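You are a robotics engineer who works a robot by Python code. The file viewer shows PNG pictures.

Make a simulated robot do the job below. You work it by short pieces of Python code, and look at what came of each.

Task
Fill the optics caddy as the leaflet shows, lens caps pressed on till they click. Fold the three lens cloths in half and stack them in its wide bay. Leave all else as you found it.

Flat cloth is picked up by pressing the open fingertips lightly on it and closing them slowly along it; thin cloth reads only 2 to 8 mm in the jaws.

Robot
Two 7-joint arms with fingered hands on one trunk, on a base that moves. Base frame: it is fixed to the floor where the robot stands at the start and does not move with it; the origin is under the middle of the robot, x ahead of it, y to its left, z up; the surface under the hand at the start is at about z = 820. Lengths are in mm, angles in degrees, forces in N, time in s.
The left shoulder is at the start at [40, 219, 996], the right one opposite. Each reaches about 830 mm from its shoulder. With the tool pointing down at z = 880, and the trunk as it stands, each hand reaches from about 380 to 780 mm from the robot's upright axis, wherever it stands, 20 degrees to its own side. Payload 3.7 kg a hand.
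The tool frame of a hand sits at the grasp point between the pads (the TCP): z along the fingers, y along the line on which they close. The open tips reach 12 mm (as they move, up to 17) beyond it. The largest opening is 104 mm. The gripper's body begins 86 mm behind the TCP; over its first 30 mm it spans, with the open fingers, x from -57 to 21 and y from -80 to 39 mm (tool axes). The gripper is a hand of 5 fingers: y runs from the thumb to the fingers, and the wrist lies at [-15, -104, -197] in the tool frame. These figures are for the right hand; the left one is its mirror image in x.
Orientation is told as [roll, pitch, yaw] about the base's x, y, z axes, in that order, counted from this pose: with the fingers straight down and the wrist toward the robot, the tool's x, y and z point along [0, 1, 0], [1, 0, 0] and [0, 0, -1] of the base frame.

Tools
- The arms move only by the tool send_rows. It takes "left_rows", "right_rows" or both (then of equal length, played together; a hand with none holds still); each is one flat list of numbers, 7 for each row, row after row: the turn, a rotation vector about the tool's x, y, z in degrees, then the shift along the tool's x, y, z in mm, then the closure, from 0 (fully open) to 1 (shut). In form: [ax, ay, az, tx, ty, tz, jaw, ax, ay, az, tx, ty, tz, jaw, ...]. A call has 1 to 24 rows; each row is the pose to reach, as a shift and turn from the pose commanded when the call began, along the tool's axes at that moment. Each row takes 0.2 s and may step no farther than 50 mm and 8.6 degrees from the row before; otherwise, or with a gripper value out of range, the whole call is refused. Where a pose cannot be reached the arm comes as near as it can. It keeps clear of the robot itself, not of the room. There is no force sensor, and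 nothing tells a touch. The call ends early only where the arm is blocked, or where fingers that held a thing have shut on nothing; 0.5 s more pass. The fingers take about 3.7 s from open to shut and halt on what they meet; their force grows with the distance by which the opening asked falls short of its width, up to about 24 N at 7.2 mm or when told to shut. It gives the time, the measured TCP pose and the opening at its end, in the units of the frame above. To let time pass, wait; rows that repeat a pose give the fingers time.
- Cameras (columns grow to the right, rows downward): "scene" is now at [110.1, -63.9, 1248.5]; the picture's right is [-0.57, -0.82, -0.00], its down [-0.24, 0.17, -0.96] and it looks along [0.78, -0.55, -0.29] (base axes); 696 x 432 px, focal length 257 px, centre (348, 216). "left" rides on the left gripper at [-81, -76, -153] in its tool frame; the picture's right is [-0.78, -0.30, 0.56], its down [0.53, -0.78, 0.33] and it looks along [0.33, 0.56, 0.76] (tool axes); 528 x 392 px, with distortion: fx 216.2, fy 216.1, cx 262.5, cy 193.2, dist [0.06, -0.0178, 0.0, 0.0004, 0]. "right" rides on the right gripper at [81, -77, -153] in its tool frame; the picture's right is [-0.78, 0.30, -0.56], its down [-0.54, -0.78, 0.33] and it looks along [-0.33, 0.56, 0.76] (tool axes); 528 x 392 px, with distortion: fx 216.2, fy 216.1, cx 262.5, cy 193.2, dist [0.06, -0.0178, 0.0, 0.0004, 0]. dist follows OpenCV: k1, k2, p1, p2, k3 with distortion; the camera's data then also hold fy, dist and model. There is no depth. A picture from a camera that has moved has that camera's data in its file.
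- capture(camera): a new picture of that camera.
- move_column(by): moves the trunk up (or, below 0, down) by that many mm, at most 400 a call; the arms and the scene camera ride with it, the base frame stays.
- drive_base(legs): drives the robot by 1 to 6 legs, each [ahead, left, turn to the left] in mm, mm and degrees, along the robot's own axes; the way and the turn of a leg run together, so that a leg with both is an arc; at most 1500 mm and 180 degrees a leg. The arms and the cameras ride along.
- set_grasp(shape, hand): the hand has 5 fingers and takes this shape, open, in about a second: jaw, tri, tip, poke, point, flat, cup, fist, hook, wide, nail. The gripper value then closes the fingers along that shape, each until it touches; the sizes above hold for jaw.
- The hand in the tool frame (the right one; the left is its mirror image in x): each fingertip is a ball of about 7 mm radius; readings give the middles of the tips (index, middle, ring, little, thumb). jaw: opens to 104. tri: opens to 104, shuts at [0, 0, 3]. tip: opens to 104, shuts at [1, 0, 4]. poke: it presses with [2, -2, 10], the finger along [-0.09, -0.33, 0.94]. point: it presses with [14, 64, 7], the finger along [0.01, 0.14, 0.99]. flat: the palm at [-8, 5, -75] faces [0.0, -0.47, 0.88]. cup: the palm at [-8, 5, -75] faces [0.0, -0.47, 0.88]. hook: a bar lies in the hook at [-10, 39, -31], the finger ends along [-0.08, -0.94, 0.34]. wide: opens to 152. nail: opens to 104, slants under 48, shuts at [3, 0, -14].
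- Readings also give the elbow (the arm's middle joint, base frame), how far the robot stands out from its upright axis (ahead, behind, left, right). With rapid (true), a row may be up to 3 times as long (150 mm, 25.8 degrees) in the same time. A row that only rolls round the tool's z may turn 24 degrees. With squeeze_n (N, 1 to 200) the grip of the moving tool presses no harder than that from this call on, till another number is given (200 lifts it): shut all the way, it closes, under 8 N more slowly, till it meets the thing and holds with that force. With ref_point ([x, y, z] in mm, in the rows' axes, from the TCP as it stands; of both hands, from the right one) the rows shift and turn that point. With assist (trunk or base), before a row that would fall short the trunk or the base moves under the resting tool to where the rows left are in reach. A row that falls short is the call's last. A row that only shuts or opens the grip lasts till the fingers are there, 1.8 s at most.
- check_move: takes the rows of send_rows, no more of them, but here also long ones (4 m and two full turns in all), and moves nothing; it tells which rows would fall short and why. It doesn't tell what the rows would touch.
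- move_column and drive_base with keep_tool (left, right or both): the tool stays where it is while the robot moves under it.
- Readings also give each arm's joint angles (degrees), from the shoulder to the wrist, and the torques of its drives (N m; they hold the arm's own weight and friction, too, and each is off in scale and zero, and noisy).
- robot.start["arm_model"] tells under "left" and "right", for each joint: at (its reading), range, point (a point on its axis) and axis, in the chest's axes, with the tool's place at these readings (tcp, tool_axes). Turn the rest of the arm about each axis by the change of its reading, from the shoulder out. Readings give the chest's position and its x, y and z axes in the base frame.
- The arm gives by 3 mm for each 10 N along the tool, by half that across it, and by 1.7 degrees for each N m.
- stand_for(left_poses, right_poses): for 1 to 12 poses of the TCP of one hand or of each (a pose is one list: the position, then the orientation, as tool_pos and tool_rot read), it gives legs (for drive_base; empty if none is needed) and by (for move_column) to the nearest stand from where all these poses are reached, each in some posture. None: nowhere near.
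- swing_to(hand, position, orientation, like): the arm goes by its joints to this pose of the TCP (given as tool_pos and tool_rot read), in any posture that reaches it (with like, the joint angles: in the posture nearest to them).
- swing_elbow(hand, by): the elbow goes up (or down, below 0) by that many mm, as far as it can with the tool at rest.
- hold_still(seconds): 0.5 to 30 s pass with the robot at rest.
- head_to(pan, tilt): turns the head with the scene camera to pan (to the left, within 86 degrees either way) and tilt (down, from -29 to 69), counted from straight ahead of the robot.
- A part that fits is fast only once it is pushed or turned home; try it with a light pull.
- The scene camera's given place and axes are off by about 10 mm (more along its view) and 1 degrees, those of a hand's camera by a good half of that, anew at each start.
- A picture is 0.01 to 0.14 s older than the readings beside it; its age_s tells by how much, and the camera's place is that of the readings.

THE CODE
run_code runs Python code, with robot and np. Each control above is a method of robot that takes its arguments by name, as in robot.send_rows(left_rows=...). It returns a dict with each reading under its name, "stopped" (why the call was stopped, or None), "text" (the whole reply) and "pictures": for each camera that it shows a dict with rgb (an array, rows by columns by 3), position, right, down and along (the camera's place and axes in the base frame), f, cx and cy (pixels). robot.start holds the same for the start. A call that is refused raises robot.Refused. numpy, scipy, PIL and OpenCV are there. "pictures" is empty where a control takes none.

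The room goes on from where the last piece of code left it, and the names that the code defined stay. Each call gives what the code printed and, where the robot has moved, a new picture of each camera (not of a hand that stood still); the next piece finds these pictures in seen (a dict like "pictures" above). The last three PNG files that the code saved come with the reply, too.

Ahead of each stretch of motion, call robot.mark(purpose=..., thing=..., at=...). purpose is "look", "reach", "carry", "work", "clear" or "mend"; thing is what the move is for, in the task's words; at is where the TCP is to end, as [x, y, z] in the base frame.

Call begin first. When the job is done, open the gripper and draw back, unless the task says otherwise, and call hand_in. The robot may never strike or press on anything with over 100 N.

Request:
begin()

```text
The code runs in /workdir/runs/start0.
t: 0.0
left_tool_pos: [490.9, -3.0, 977.0]
left_tool_rot: [-0.2, 0.0, -0.3]
left_width: 103.6
left_shape: jaw
left_fingertips: [[-5.8, 57.2, 2.9], [10.1, 59.2, 4.2], [28.3, 60.2, -0.4], [42.9, 56.7, -19.4], [-0.3, -58.2, 2.7]]
left_joint angles: [93.0, 11.1, -59.0, 95.8, 56.3, -112.4, 68.3]
left_joint torques: [10.63, -0.03, 5.26, 0.97, -0.81, 0.22, 0.23]
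left_elbow: [353.9, 264.0, 1022.0]
right_tool_pos: [418.9, -351.6, 1039.8]
right_tool_rot: [0.0, 0.0, -0.1]
right_width: 103.6
right_shape: jaw
right_fingertips: [[6.2, 58.3, 2.8], [-11.7, 59.7, 4.5], [-28.7, 58.8, 0.7], [-42.8, 56.8, -18.6], [-0.5, -59.4, 2.6]]
right_joint angles: [86.1, 62.2, -31.1, 107.6, 78.0, -115.0, 33.2]
right_joint torques: [7.82, 1.44, 3.5, -0.3, -0.26, 0.57, -0.13]
right_elbow: [197.9, -494.8, 1001.9]
trunk travel left (down, up): [-232.0, 239.0]
robot x, y, heading: [-2.8, 2.3, 0.0]
stands out: [570.0, 420.0, 330.0, 570.0]
chest position: [1.4, -1.7, 994.8]
chest axes: [[1.0, 0.0, -0.0015], [0.0, 1.0, 0.0017], [0.0015, -0.0017, 1.0]]
head pan, tilt: [-35.0, 16.7]
at 0 s; pictures: scene, right, left
```

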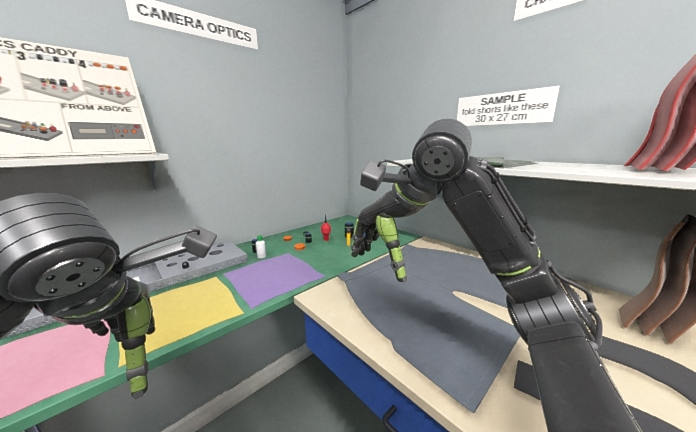

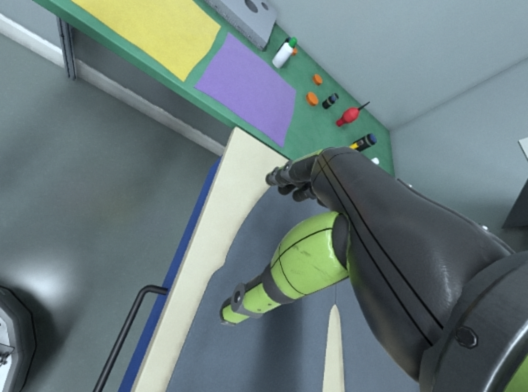

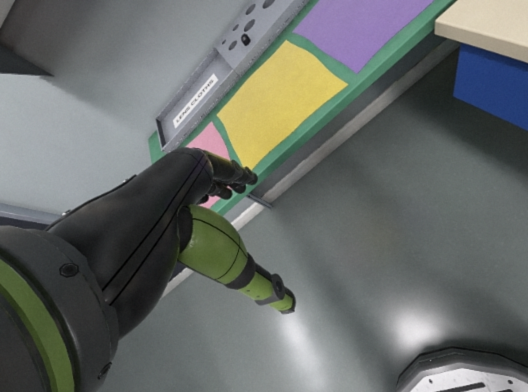

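```python
import numpy as np, cv2
from PIL import Image
print(robot.start.keys())
for k,v in robot.start['pictures'].items():
    print(k,{a:(b if a!='rgb' else b.shape) for a,b in v.items()})
print(robot.start['arm_model'])
print(robot.start['text'])
```

```text
dict_keys(['stopped', 'text', 't', 'left_tool_pos', 'left_tool_rot', 'left_width', 'left_shape', 'left_fingertips', 'left_joint angles', 'left_joint torques', 'left_elbow', 'right_tool_pos', 'right_tool_rot', 'right_width', 'right_shape', 'right_fingertips', 'right_joint angles', 'right_joint torques', 'right_elbow', 'trunk travel left (down, up)', 'robot x, y, heading', 'stands out', 'chest position', 'chest axes', 'head pan, tilt', 'pictures', 'arm_model'])
scene {'position': array([ 110.1,  -63.9, 1248.5]), 'right': array([-5.736e-01, -8.192e-01, -5.000e-04]), 'down': array([-0.2366,  0.1663, -0.9573]), 'along': array([ 0.7843, -0.5489, -0.2892]), 'f': 257.1, 'cx': 348.0, 'cy': 216.0, 'age_s': 0.031, 'rgb': (432, 696, 3)}
right {'position': array([ 342.3, -271.3, 1192.5]), 'right': array([ 0.2937, -0.7773,  0.5562]), 'down': array([-0.7779, -0.5325, -0.3335]), 'along': array([ 0.5554, -0.3348, -0.7611]), 'f': 216.2, 'cx': 262.5, 'cy': 193.2, 'fy': 216.1, 'dist': array([ 0.06  , -0.0178,  0.    ,  0.0004,  0.    ]), 'model': 'radial', 'age_s': 0.037, 'rgb': (392, 528, 3)}
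left {'position': array([ 414.5,  -83.7, 1129.6]), 'right': array([-0.3007, -0.7765, -0.5538]), 'down': array([-0.7736,  0.5381, -0.3345]), 'along': array([ 0.5577,  0.3279, -0.7626]), 'f': 216.2, 'cx': 262.5, 'cy': 193.2, 'fy': 216.1, 'dist': array([ 0.06  , -0.0178,  0.    ,  0.0004,  0.    ]), 'model': 'radial', 'age_s': 0.034, 'rgb': (392, 528, 3)}
{'left': {'at': [93.0, 11.15, -58.97, 95.76, 56.34, -112.42, 68.27], 'range': [[-66.0, 170.0], [-23.0, 147.0], [-147.0, 147.0], [2.0, 144.0], [-164.0, 164.0], [-115.0, 115.0], [-172.0, 172.0]], 'point': [[38.6, 152.3, 0.4], [38.6, 220.8, 0.3], [131.8, 239.2, 5.3], [352.1, 265.4, 27.4], [375.5, 187.4, 78.0], [383.2, 17.2, 180.9], [416.4, 16.7, 137.1]], 'axis': [[0.0, -1.0, 0.0017], [-0.0538, 0.0017, 0.9985], [-0.9797, -0.1934, -0.0525], [0.1456, -0.5072, -0.8495], [-0.0386, 0.855, -0.5171], [-0.7421, -0.3711, -0.5582], [-0.6039, 0.0087, 0.797]], 'slides': [False, False, False, False, False, False, False], 'tcp': [488.0, 0.2, -15.9], 'tool_axes': [[0.0045, 1.0, -0.0075], [1.0, -0.0045, 0.0026], [0.0026, -0.0075, -1.0]]}, 'right': {'at': [86.06, 62.2, -31.14, 107.59, 77.99, -114.98, 33.23], 'range': [[-66.0, 170.0], [-23.0, 147.0], [-147.0, 147.0], [2.0, 144.0], [-164.0, 164.0], [-115.0, 115.0], [-172.0, 172.0]], 'point': [[38.6, -149.0, 0.9], [38.6, -217.5, 1.0], [82.8, -301.7, -1.8], [196.5, -493.2, 8.0], [241.2, -461.9, 86.7], [310.7, -362.6, 244.7], [344.0, -362.8, 200.9]], 'axis': [[0.0, -1.0, 0.0017], [-0.0673, -0.0017, -0.9977], [0.4654, -0.8846, -0.0299], [-0.7206, -0.3983, 0.5676], [0.3493, 0.4985, 0.7934], [0.4359, -0.836, 0.3334], [0.6043, -0.0027, -0.7968]], 'slides': [False, False, False, False, False, False, False], 'tcp': [415.8, -348.3, 47.7], 'tool_axes': [[0.0009, 1.0, -0.0027], [1.0, -0.0009, 0.0031], [0.0031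, -0.0027, -1.0]]}}
t: 0.0
left_tool_pos: [490.9, -3.0, 977.0]
left_tool_rot: [-0.2, 0.0, -0.3]
left_width: 103.6
left_shape: jaw
left_fingertips: [[-5.8, 57.2, 2.9], [10.1, 59.2, 4.2], [28.3, 60.2, -0.4], [42.9, 56.7, -19.4], [-0.3, -58.2, 2.7]]
left_joint angles: [93.0, 11.1, -59.0, 95.8, 56.3, -112.4, 68.3]
left_joint torques: [10.63, -0.03, 5.26, 0.97, -0.81, 0.22, 0.23]
left_elbow: [353.9, 264.0, 1022.0]
right_tool_pos: [418.9, -351.6, 1039.8]
right_tool_rot: [0.0, 0.0, -0.1]
right_width: 103.6
right_shape: jaw
right_fingertips: [[6.2, 58.3, 2.8], [-11.7, 59.7, 4.5], [-28.7, 58.8, 0.7], [-42.8, 56.8, -18.6], [-0.5, -59.4, 2.6]]
right_joint angles: [86.1, 62.2, -31.1, 107.6, 78.0, -115.0, 33.2]
right_joint torques: [7.82, 1.44, 3.5, -0.3, -0.26, 0.57, -0.13]
right_elbow: [197.9, -494.8, 1001.9]
trunk travel left (down, up): [-232.0, 239.0]
robot x, y, heading: [-2.8, 2.3, 0.0]
stands out: [570.0, 420.0, 330.0, 570.0]
chest position: [1.4, -1.7, 994.8]
chest axes: [[1.0, 0.0, -0.0015], [0.0, 1.0, 0.0017], [0.0015, -0.0017, 1.0]]
head pan, tilt: [-35.0, 16.7]
at 0 s; pictures: none, as the robot has not moved
```

```python
def save(pic,name,scale=2,crop=None):
    a=pic['rgb'] if isinstance(pic,dict) else pic
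    if crop is not None:
        x0,y0,x1,y1=crop; a=a[y0:y1,x0:x1]
    a=cv2.resize(a,None,fx=scale,fy=scale,interpolation=cv2.INTER_CUBIC)
    Image.fromarray(a).save(name)
P={}
P['s0']=robot.start['pictures']['scene'];P['r0']=robot.start['pictures']['right'];P['l0']=robot.start['pictures']['left']
robot.mark(purpose='look',thing='leaflet',at=[490.9,-3,977])
r=robot.head_to(pan=5,tilt=5)
print(r['text'])
P['s1']=robot.capture(camera='scene')['pictures']['scene']
save(P['s1'],'a.png',2)
```

```text
t: 1.5
left_tool_pos: [491.1, -3.5, 977.0]
left_tool_rot: [-0.2, 0.1, -0.3]
left_width: 103.6
left_shape: jaw
left_fingertips: [[-5.8, 57.2, 2.9], [10.1, 59.2, 4.2], [28.3, 60.2, -0.4], [42.9, 56.7, -19.4], [-0.3, -58.2, 2.7]]
left_joint angles: [93.0, 11.0, -59.0, 95.6, 56.3, -112.4, 68.2]
left_joint torques: [10.7, -0.29, 5.14, 0.89, -0.81, 0.22, 0.22]
left_elbow: [354.1, 263.1, 1023.2]
right_tool_pos: [418.9, -351.4, 1039.8]
right_tool_rot: [0.1, 0.0, 0.0]
right_width: 103.6
right_shape: jaw
right_fingertips: [[6.2, 58.3, 2.8], [-11.7, 59.7, 4.5], [-28.7, 58.8, 0.7], [-42.8, 56.8, -18.6], [-0.5, -59.4, 2.6]]
right_joint angles: [86.1, 62.2, -31.1, 107.5, 78.0, -115.0, 33.3]
right_joint torques: [7.71, 1.74, 3.37, -0.08, -0.24, 0.56, -0.13]
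right_elbow: [197.9, -494.8, 1001.9]
trunk travel left (down, up): [-232.0, 239.0]
robot x, y, heading: [-2.8, 2.3, 0.0]
stands out: [570.0, 420.0, 330.0, 570.0]
chest position: [1.4, -1.6, 994.8]
chest axes: [[1.0, 0.0, -0.0015], [0.0, 1.0, 0.0017], [0.0015, -0.0017, 1.0]]
head pan, tilt: [4.9, 4.9]
at 1 s; pictures: scene, a.png
```

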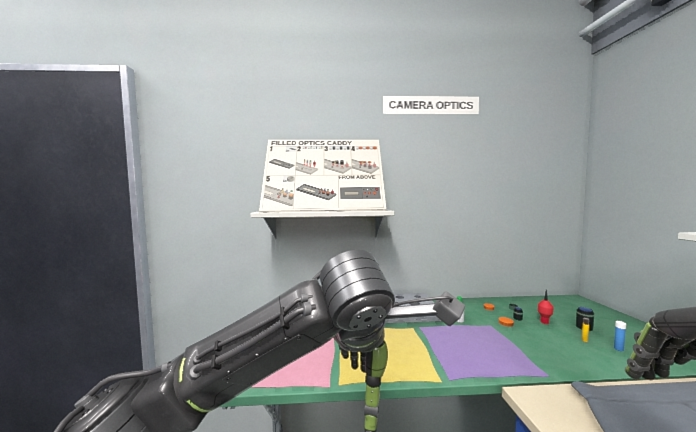

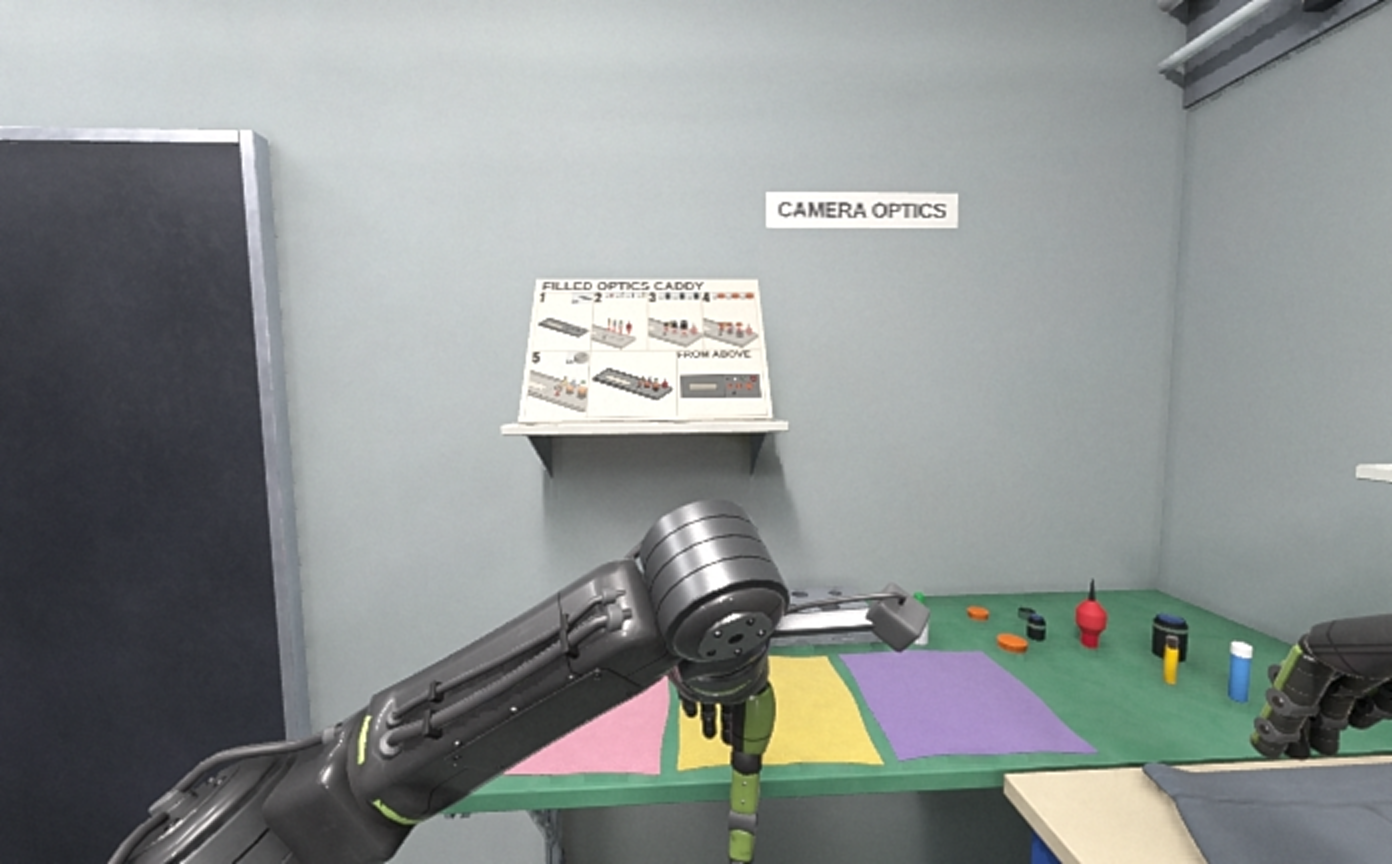

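```python
from scipy.spatial.transform import Rotation as Rot
def ray(p,u,v):
    if 'dist' in p:
        K=np.array([[p['f'],0,p['cx']],[0,p['fy'],p['cy']],[0,0,1]])
        x,y=cv2.undistortPoints(np.array([[[u,v]]],float),K,np.array(p['dist']))[0,0]
    else:
        x=(u-p['cx'])/p['f'];y=(v-p['cy'])/p['f']
    d=x*np.array(p['right'])+y*np.array(p['down'])+np.array(p['along'])
    return np.array(p['position'],float),d/np.linalg.norm(d)
def hit(p,u,v,z):
    o,d=ray(p,u,v);return o+d*(z-o[2])/d[2]
def proj(p,X):
    X=np.atleast_2d(np.array(X,float))-np.array(p['position'])
    c=np.stack([X@p['right'],X@p['down'],X@p['along']],1)
    x=c[:,0]/c[:,2];y=c[:,1]/c[:,2]
    if 'dist' in p:
        k1,k2,p1,p2,k3=p['dist'];r2=x*x+y*y;s=1+k1*r2+k2*r2*r2
        x,y=x*s+2*p1*x*y+p2*(r2+2*x*x),y*s+p1*(r2+2*y*y)+2*p2*x*y
    o=np.stack([p['cx']+p['f']*x,p['cy']+p.get('fy',p['f'])*y],1)
    return o[0] if len(o)==1 else o
def tri(obs):
    A=np.zeros((3,3));b=np.zeros(3);rs=[]
    for p,u,v in obs:
        o,d=ray(p,u,v);M=np.eye(3)-np.outer(d,d);A+=M;b+=M@o;rs.append((o,M))
    X=np.linalg.solve(A,b)
    return X.round(1),[round(float(np.linalg.norm(M@(X-o))),1) for o,M in rs]
np.set_printoptions(suppress=True,precision=1,linewidth=150)
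print({k:v for k,v in P['s1'].items() if k!='rgb'})
# purple cloth near-left corner, near-right
print(tri([(P['s1'],449,379),(P['l0'],357,72),(P['r0'],196,87),(P['s0'],251,307)]))
print(tri([(P['s1'],548,375),(P['r0'],283,146),(P['s0'],324,276)]))
print('yellow nr',tri([(P['s1'],441,381),(P['l0'],348,85),(P['r0'],185,81),(P['s0'],244,313)]))
print('table corner',tri([(P['s1'],502,388),(P['l0'],435,21),(P['r0'],236,127),(P['s0'],294,297)]))
print('blower tip',tri([(P['s1'],546,290),(P['r0'],369,102),(P['s0'],325,215)]))
save(P['s0'],'a.png',2);save(P['r0'],'b.png',2);save(P['l0'],'c.png',2)
```

```text
{'position': array([ 128.3,    7. , 1270.7]), 'right': array([ 0.1, -1. , -0. ]), 'down': array([-0.1, -0. , -1. ]), 'along': array([ 1. ,  0.1, -0.1]), 'f': 257.1, 'cx': 348.0, 'cy': 216.0, 'age_s': 0.034}
(array([ 751.5, -194.1,  811.1]), [3.2, 6.9, 6.0, 4.0])
(array([ 799.7, -450.1,  800.7]), [5.0, 4.0, 5.7])
yellow nr (array([ 742.8, -171.9,  809.6]), [2.1, 6.7, 8.3, 4.8])
table corner (array([ 733.4, -311.1,  808.7]), [2.3, 5.5, 5.6, 5.1])
blower tip (array([1113.1, -640.3,  914.2]), [3.6, 9.2, 9.6])
at 1 s; pictures: a.png, b.png, c.png
```

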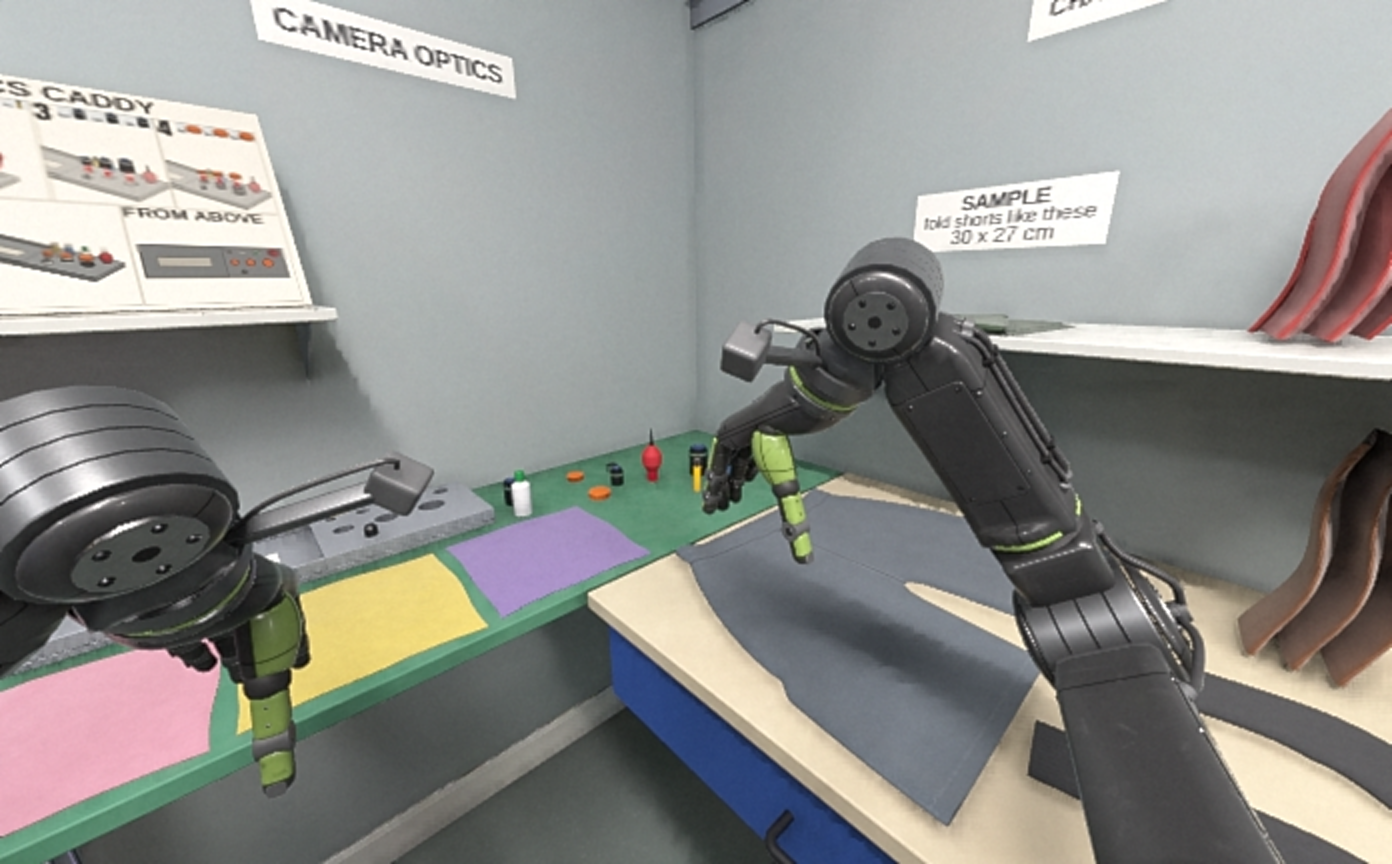

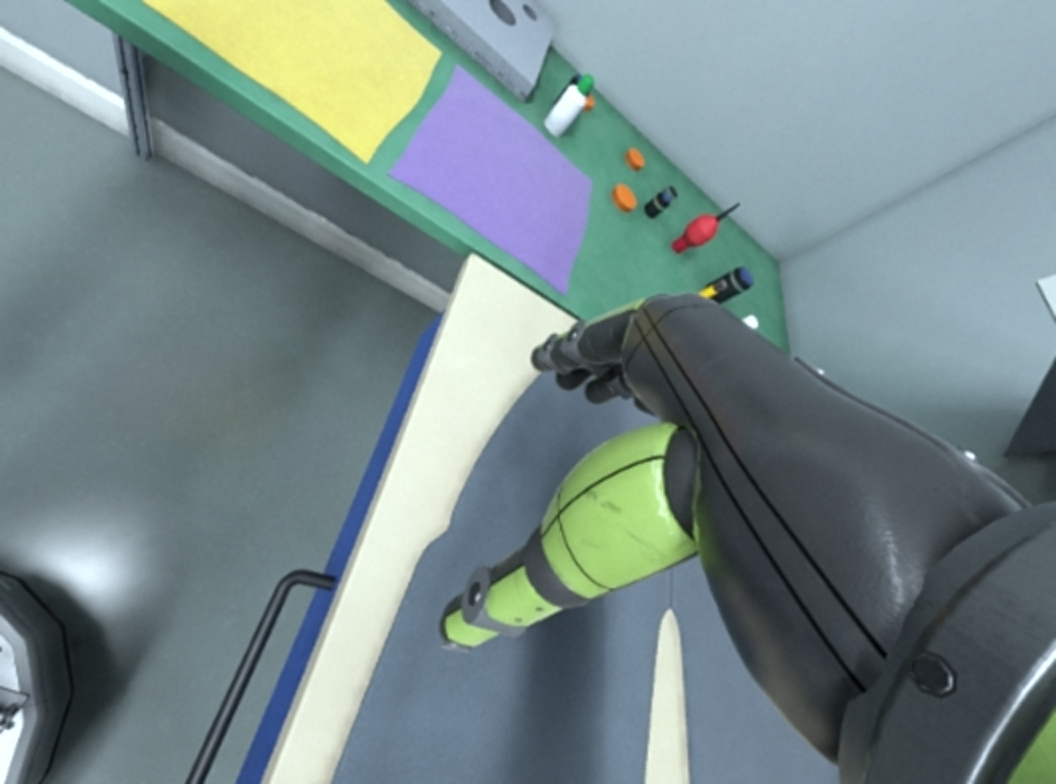

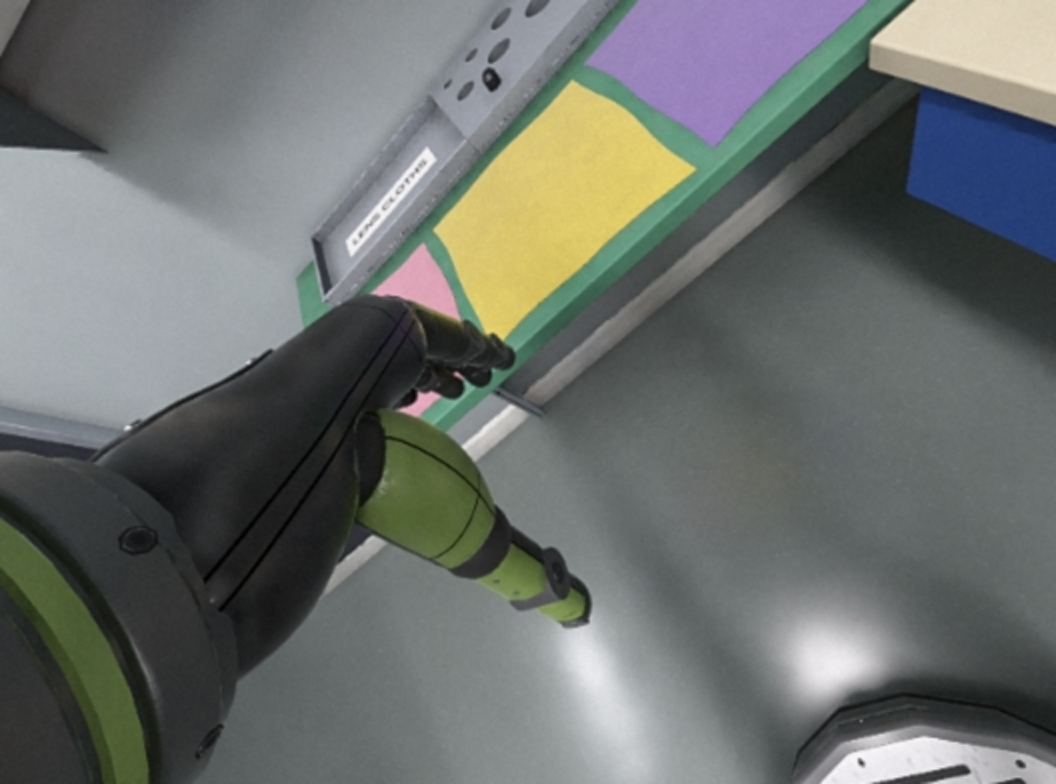

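```python
s0,s1,r0,l0=P['s0'],P['s1'],P['r0'],P['l0']
Z=812
print('table edge', hit(r0,236,127,815),hit(r0,133,391,815),hit(s0,294,297,815),hit(s0,445,431,815), hit(r0,287,158,815), hit(s0,420,237,815))
print('bench front', hit(s1,235,397,Z),hit(s1,500,384,Z),hit(r0,50,0,Z),hit(r0,236,125,Z),hit(l0,218,213,Z),hit(l0,435,12,Z))
print('bench back', hit(s1,579,295,Z),hit(s1,400,297,Z),hit(r0,389,131,Z),hit(l0,148,139,Z),hit(s0,349,215,Z))
for n,o in dict(blower=(s1,545,323),yel=(s1,585,341),blue=(s1,619,350),big=(s1,585,330),cap1=(s1,506,324),cap2=(s1,489,309),lens=(s1,518,319),d=(s1,513,309)).items(): print(n,hit(*o,Z))
for n,o in dict(blower=(r0,339,123),cap1=(r0,312,99),cap2=(r0,317,79),lens=(r0,325,105),white=(r0,277,63)).items(): print(n,hit(*o,Z))
print('caddy',hit(l0,157,118,Z+25),hit(l0,163,149,Z+25),hit(l0,216,48,Z+25),hit(l0,234,68,Z+25),hit(r0,264,46,Z+25),hit(r0,277,14,Z+25))
print('leaflet',tri([(s1,379,140),(s0,128,57)]),tri([(s1,386,209),(s0,156,152)]),tri([(s1,394,211),(s0,168,154)]))
print('base', hit(l0,397,380,250),hit(l0,450,347,250),hit(r0,35,340,250),hit(r0,10,290,250))
print('base', hit(l0,397,380,100),hit(l0,450,347,100),hit(r0,35,340,100),hit(r0,10,290,100))
print('drawer', tri([(r0,221,157),(s0,305,312),(l0,460,44)]), tri([(s0,307,346),(l0,454,95)]), tri([(r0,146,288),(s0,386,417)]))
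```

```text
table edge [ 734.9 -311.8  815. ] [ 261.1 -369.   815. ] [ 719.4 -302.   815. ] [ 257.3 -349.8  815. ] [ 761.4 -468.3  815. ] [ 822.9 -965.9  815. ]
bench front [648.5 309.2 812. ] [ 740.  -307.8  812. ] [701.7  51.6 812. ] [ 743.4 -309.7  812. ] [671. 167. 812.] [ 743.1 -324.2  812. ]
bench back [1338.5 -935.2  812. ] [1250.2 -127.8  812. ] [1370.6 -958.3  812. ] [1148.   402.2  812. ] [1307.3 -909.   812. ]
blower [1059.3 -613.1  812. ]
yel [ 951.3 -661.7  812. ]
blue [ 910.  -722.6  812. ]
big [1020.6 -715.2  812. ]
cap1 [1040.6 -472.   812. ]
cap2 [1158.5 -466.4  812. ]
lens [1082.1 -534.5  812. ]
d [1166.2 -561.3  812. ]
blower [1093.1 -631.6  812. ]
cap1 [1081.9 -488.8  812. ]
cap2 [1214.1 -483.2  812. ]
lens [1116.1 -549.2  812. ]
white [1088.7 -322.5  812. ]
caddy [1153.   310.9  837. ] [975.5 293.7 837. ] [1188.1   11.   837. ] [1020.6  -12.2  837. ] [1056.3 -261.6  837. ] [1275.6 -237.9  837. ]
leaflet (array([1193.1,  -26.8, 1482.2]), [2.6, 2.6]) (array([1044.8,  -48.7, 1213.5]), [2.2, 2.2]) (array([1035.6,  -75.9, 1207.3]), [2.0, 2.0])
base [246.1 116.1 250. ] [282.3 -53.  250. ] [ 192.9 -209.5  250. ] [277.8 -83.2 250. ]
base [217.4 150.1 100. ] [259.8 -47.8 100. ] [ 169.1 -199.7  100. ] [267.5 -53.3 100. ]
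drawer (array([ 675.4, -318. ,  782.9]), [12.8, 4.6, 9.1]) (array([ 687. , -322.4,  662.1]), [4.8, 4.8]) (array([ 367.2, -331.5,  731.9]), [1.5, 1.5])
at 1 s; pictures: none, as the robot has not moved
```

```python
TH=np.radians(8.5)
U=np.array([np.cos(TH),np.sin(TH),0]);V=np.array([-np.sin(TH),np.cos(TH),0]);W=np.array([0,0,1.])
def uv(X): X=np.array(X,float); return np.stack([X@U,X@V,X[...,2]],-1)
def xy(u,v,z): return u*U+v*V+z*W
X,e=tri([(s1,678,235),(r0,518,141)]);print(X,e,uv(X))
for z in (1150,1200): print(z,uv(hit(s0,400,163,z)),uv(hit(s0,690,183,z)),uv(hit(s0,540,172,z)))
print(uv(hit(s1,579,295,Z)))
for poses in ([[1020,-715,850,0,0,-40],[1190,-570,830,0,0,-20],[910,-722,850,0,0,-40],[1150,-200,880,0,0,0]],[[1020,-715,850,0,0,-40],[1190,-570,830,0,0,-20]]):
    try: print(robot.stand_for(right_poses=poses)['text'])
    except Exception as e: print(e)
save(s1,'a.png',8,(255,132,395,217));save(s0,'b.png',6,(0,30,170,165))
```

```text
[ 862.3 -797.5 1162.6] [3.6, 3.6] [ 735.  -916.2 1162.6]
1150 [ 740.5 -986.3 1150. ] [  -15.1 -1052.4  1150. ] [  268.9 -1046.7  1150. ]
1200 [ 415.1 -526.  1200. ] [  43.  -558.5 1200. ] [ 182.9 -555.7 1200. ]
[ 1185.5 -1122.8   812. ]
legs: [[600.0, -150.0, 0.0]]
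by: 100.0
legs: [[600.0, -150.0, 0.0]]
by: 100.0
at 1 s; pictures: scene, a.png, b.png
```

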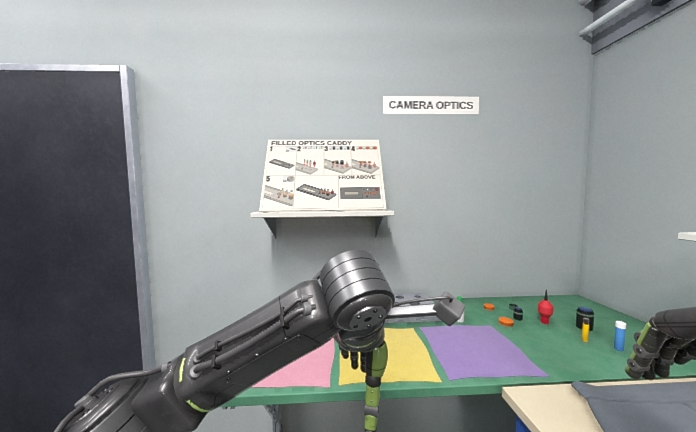

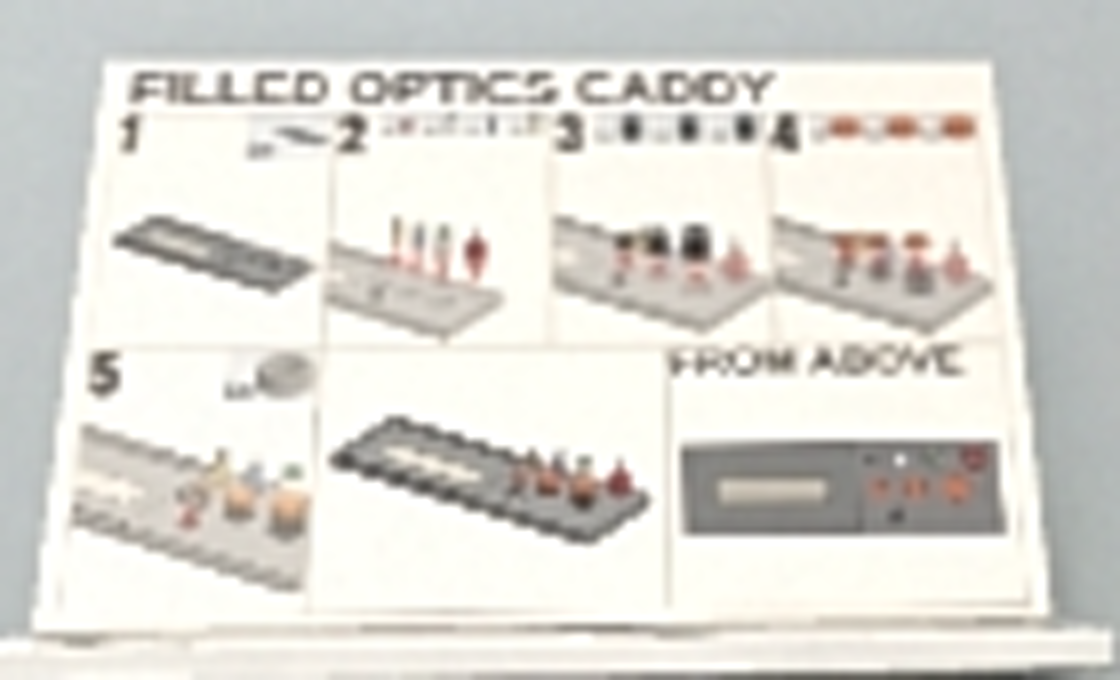

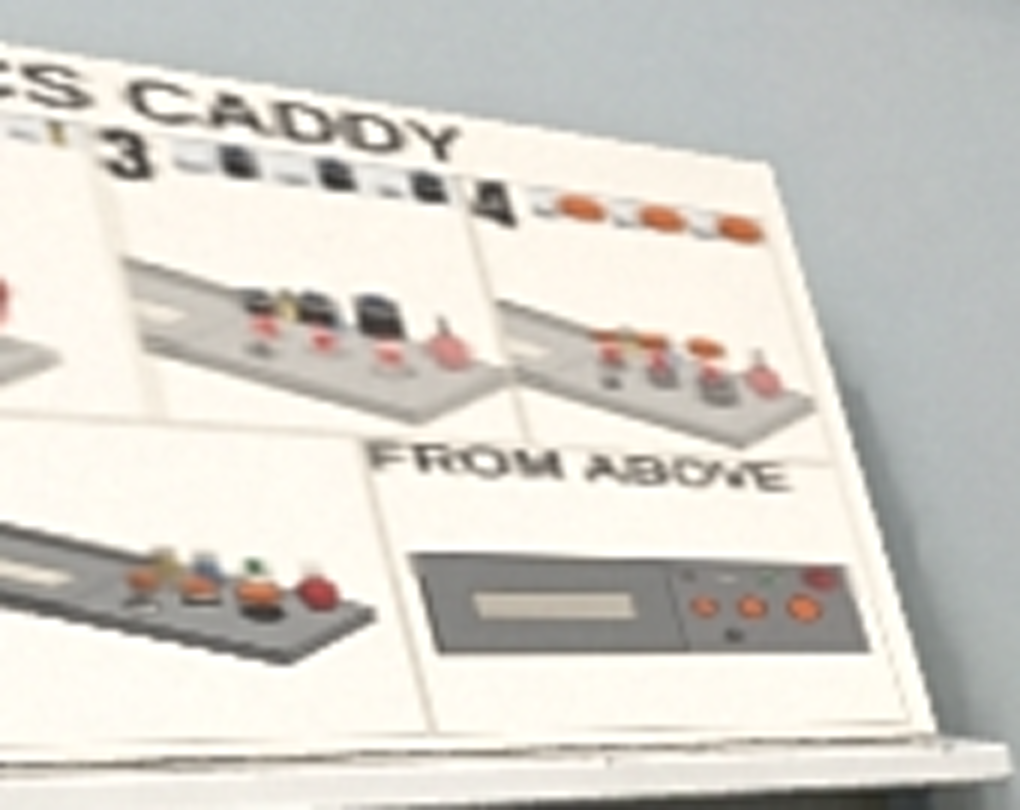

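```python
robot.mark(purpose='look',thing='room for the base beside the side table',at=[490.9,-3,977])
r=robot.head_to(pan=-55,tilt=65)
P['s2']=robot.capture(camera='scene')['pictures']['scene']
save(P['s2'],'a.png',2)
```

```text
at 3 s; pictures: scene, a.png
```

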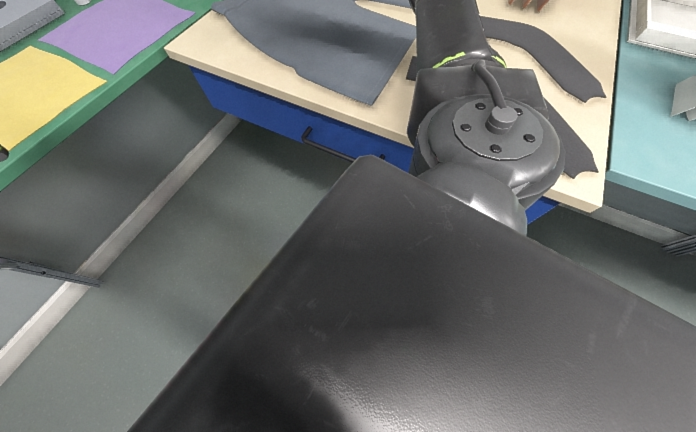

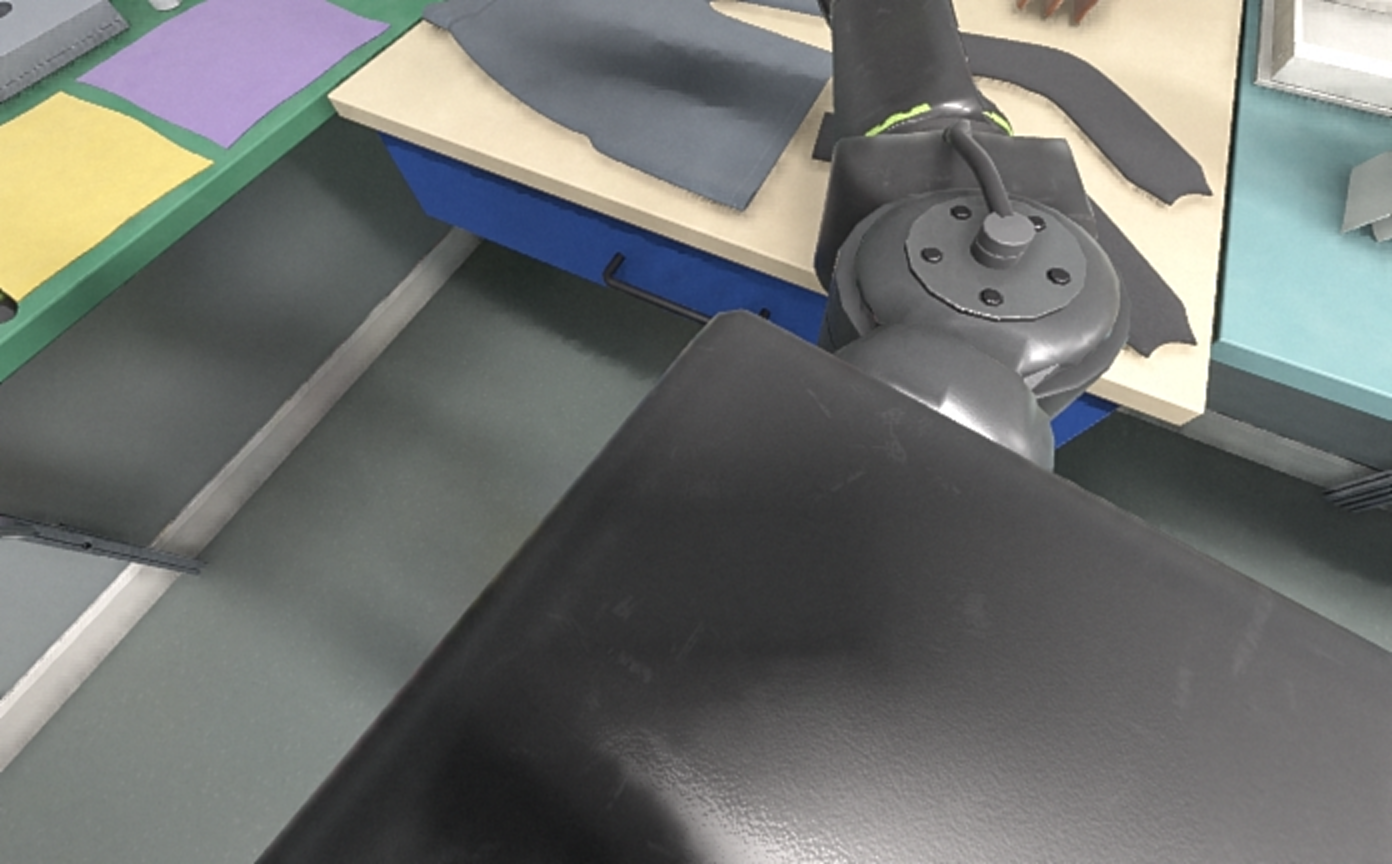

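```python
s2=P['s2'];print(s2['position'])
for z in (1050,1100,1140): print(z,hit(s2,355,160,z),hit(s2,130,430,z),hit(s2,695,325,z))
print(uv(hit(s2,303,139,732)),uv(hit(s2,165,48,815)),uv(hit(s2,602,206,815)))
```

```text
[  60.   -56.9 1170.1]
1050 [ 108.8 -133.8 1050. ] [ 108.    15.7 1050. ] [ -60.2 -145.7 1050. ]
1100 [  88.5 -101.8 1100. ] [  88.   -14.5 1100. ] [ -10.1 -108.7 1100. ]
1140 [  72.2  -76.2 1140. ] [  72.   -38.7 1140. ] [  29.9  -79.2 1140. ]
[ 311.5 -368.8  732. ] [ 661.7 -396.2  815. ] [-220.8 -403.2  815. ]
at 3 s; pictures: none, as the robot has not moved
```

```python
tgt=xy(470,-100,0);d=tgt[:2]-np.array([-2.8,2.3]);h=TH/2
a=d[0]*np.cos(h)+d[1]*np.sin(h);l=-d[0]*np.sin(h)+d[1]*np.cos(h)
robot.mark(purpose='reach',thing='optics caddy and its parts',at=[900,-330,1140])
r=robot.move_column(by=100)
r=robot.drive_base(legs=[[round(a),round(l),8.5]])
print(r['text'])
def cap(n,c):
    P[n]=robot.capture(camera=c)['pictures'][c];return P[n]
robot.mark(purpose='look',thing='leaflet',at=r['right_tool_pos'])
robot.head_to(pan=-10,tilt=20)
cap('s3','scene');cap('r3','right');cap('l3','left')
save(P['s3'],'a.png',2);save(P['r3'],'b.png',2);save(P['l3'],'c.png',2)
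```

```text
t: 8.3
left_tool_pos: [967.9, 35.1, 1078.1]
left_tool_rot: [-0.2, -0.1, 8.0]
left_width: 103.6
left_shape: jaw
left_fingertips: [[-5.8, 57.2, 2.9], [10.1, 59.2, 4.2], [28.3, 60.2, -0.4], [42.9, 56.7, -19.4], [-0.3, -58.2, 2.7]]
left_joint angles: [92.9, 11.2, -58.9, 96.1, 56.3, -112.6, 68.4]
left_joint torques: [10.27, -0.47, 5.01, 0.69, -0.91, 0.29, 0.19]
left_elbow: [796.1, 280.2, 1123.1]
right_tool_pos: [946.6, -320.6, 1140.7]
right_tool_rot: [0.1, -0.1, 8.2]
right_width: 103.6
right_shape: jaw
right_fingertips: [[6.2, 58.3, 2.8], [-11.7, 59.7, 4.5], [-28.7, 58.8, 0.7], [-42.8, 56.8, -18.6], [-0.5, -59.4, 2.6]]
right_joint angles: [85.5, 62.0, -30.2, 107.9, 77.8, -115.4, 33.3]
right_joint torques: [7.39, 0.61, 3.0, -0.46, -0.32, 0.64, -0.15]
right_elbow: [751.0, -493.1, 1101.0]
trunk travel left (down, up): [-334.0, 138.0]
robot x, y, heading: [479.9, -31.5, 8.4]
stands out: [570.0, 380.0, 330.0, 570.0]
chest position: [484.6, -33.7, 1095.7]
chest axes: [[0.9897, 0.1433, -0.0005], [-0.1433, 0.9897, 0.0016], [0.0007, -0.0015, 1.0]]
head pan, tilt: [-55.1, 65.0]
at 10 s; pictures: scene, right, left, a.png, b.png, c.png
```

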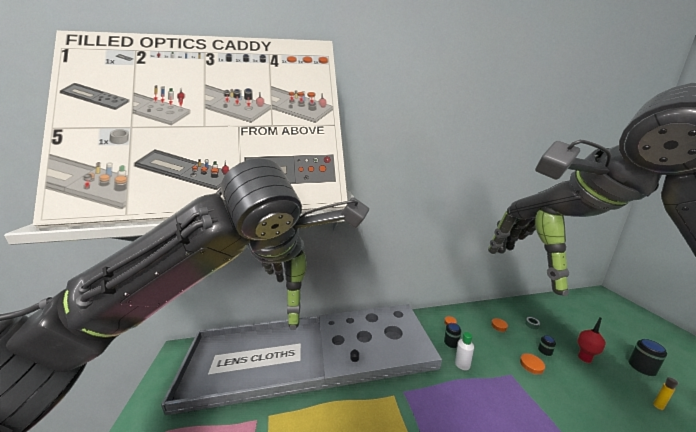

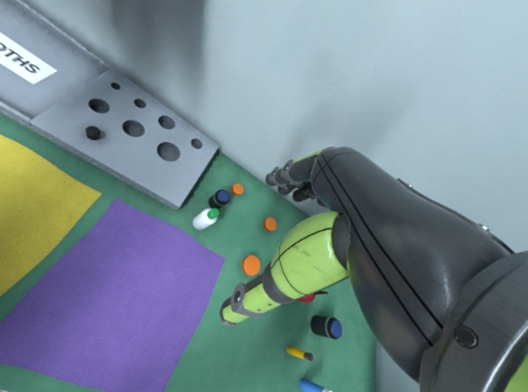

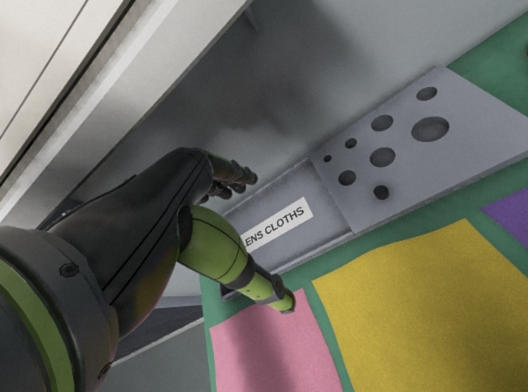

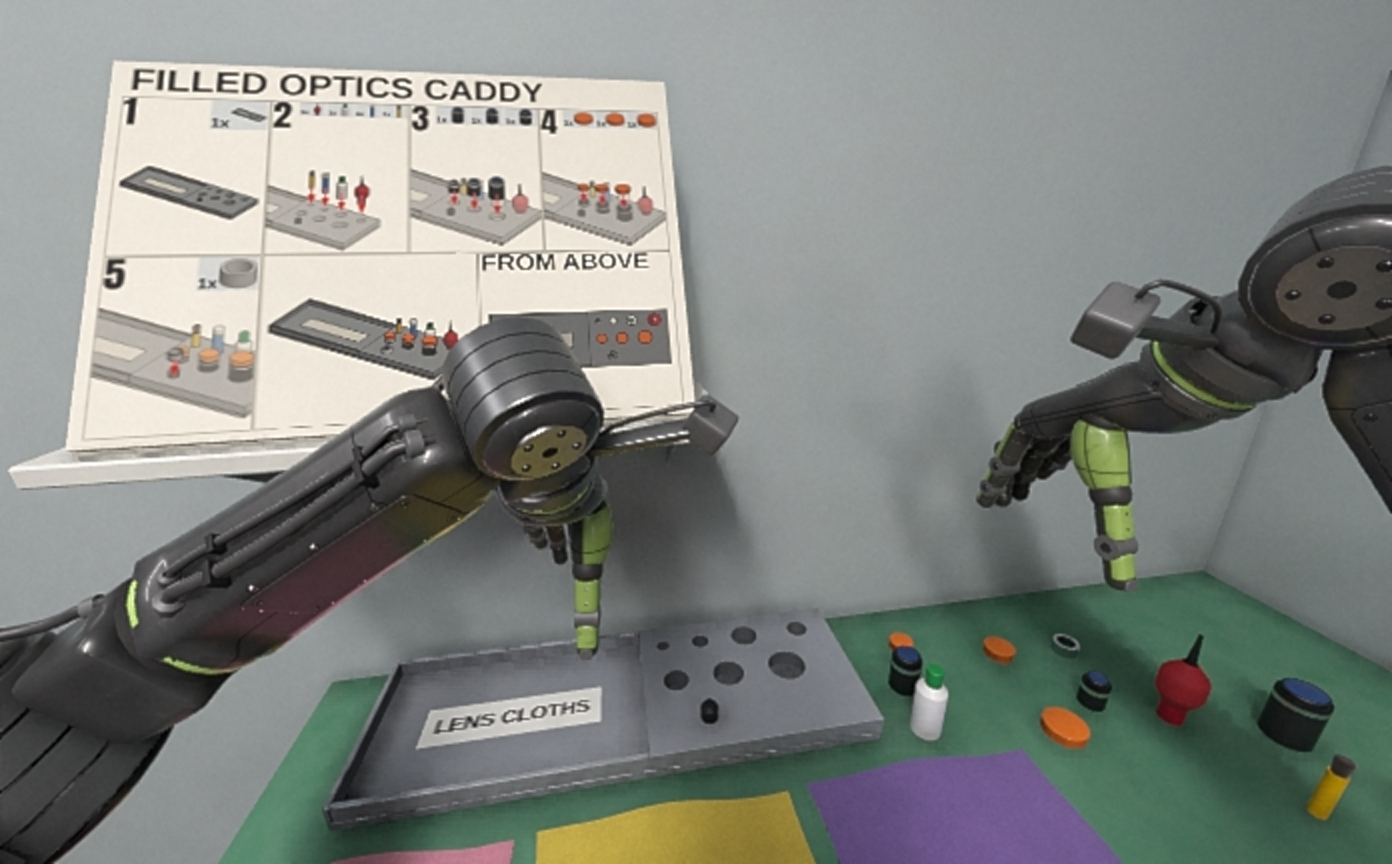

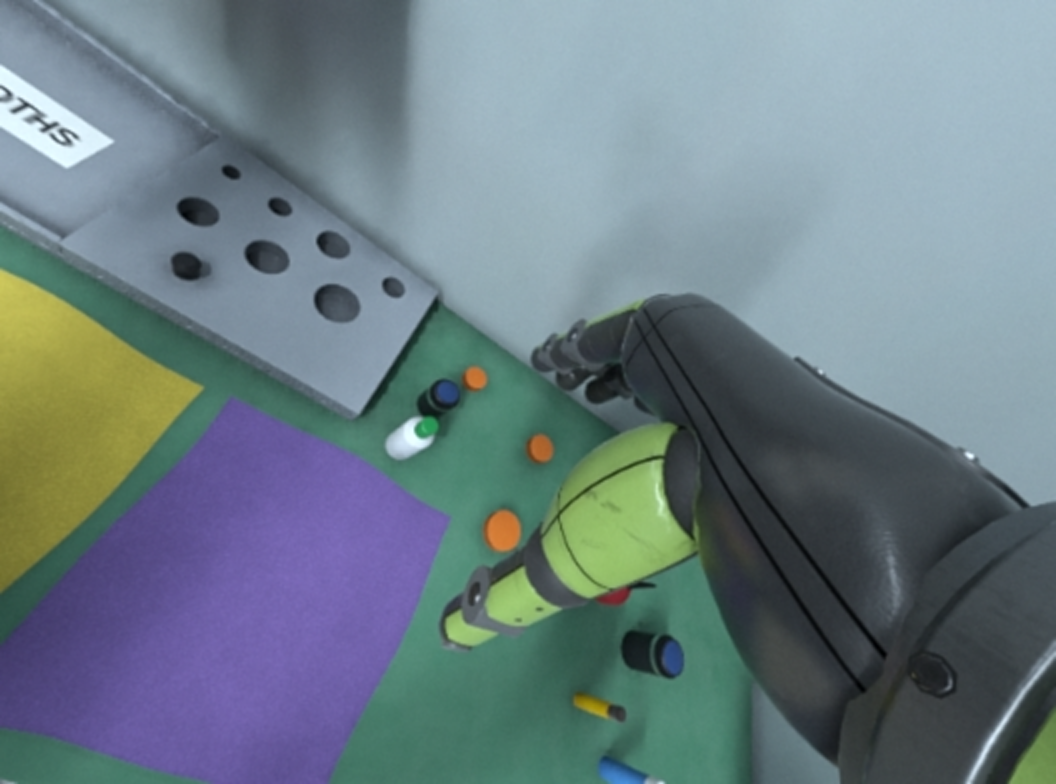

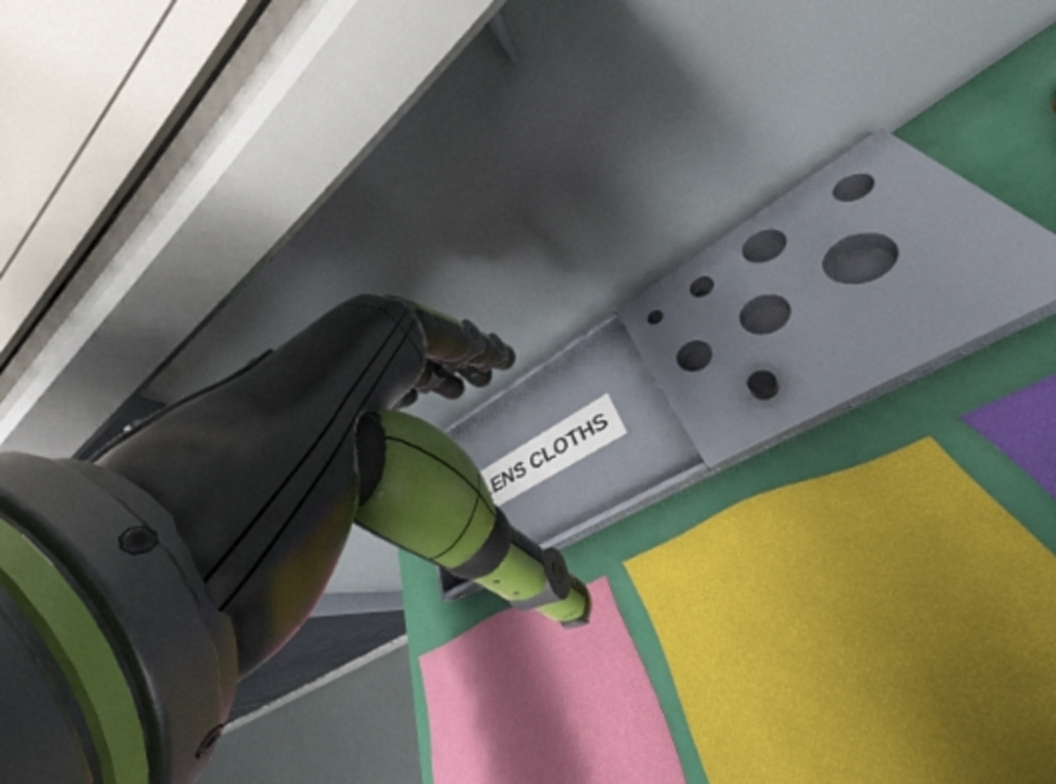

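```python
s3,r3,l3=P['s3'],P['r3'],P['l3']
save(s3,'a.png',7,(128,45,340,130));save(s3,'b.png',5,(35,120,345,225));save(s3,'c.png',4,(310,290,696,420))
```

```text
at 10 s; pictures: a.png, b.png, c.png
```

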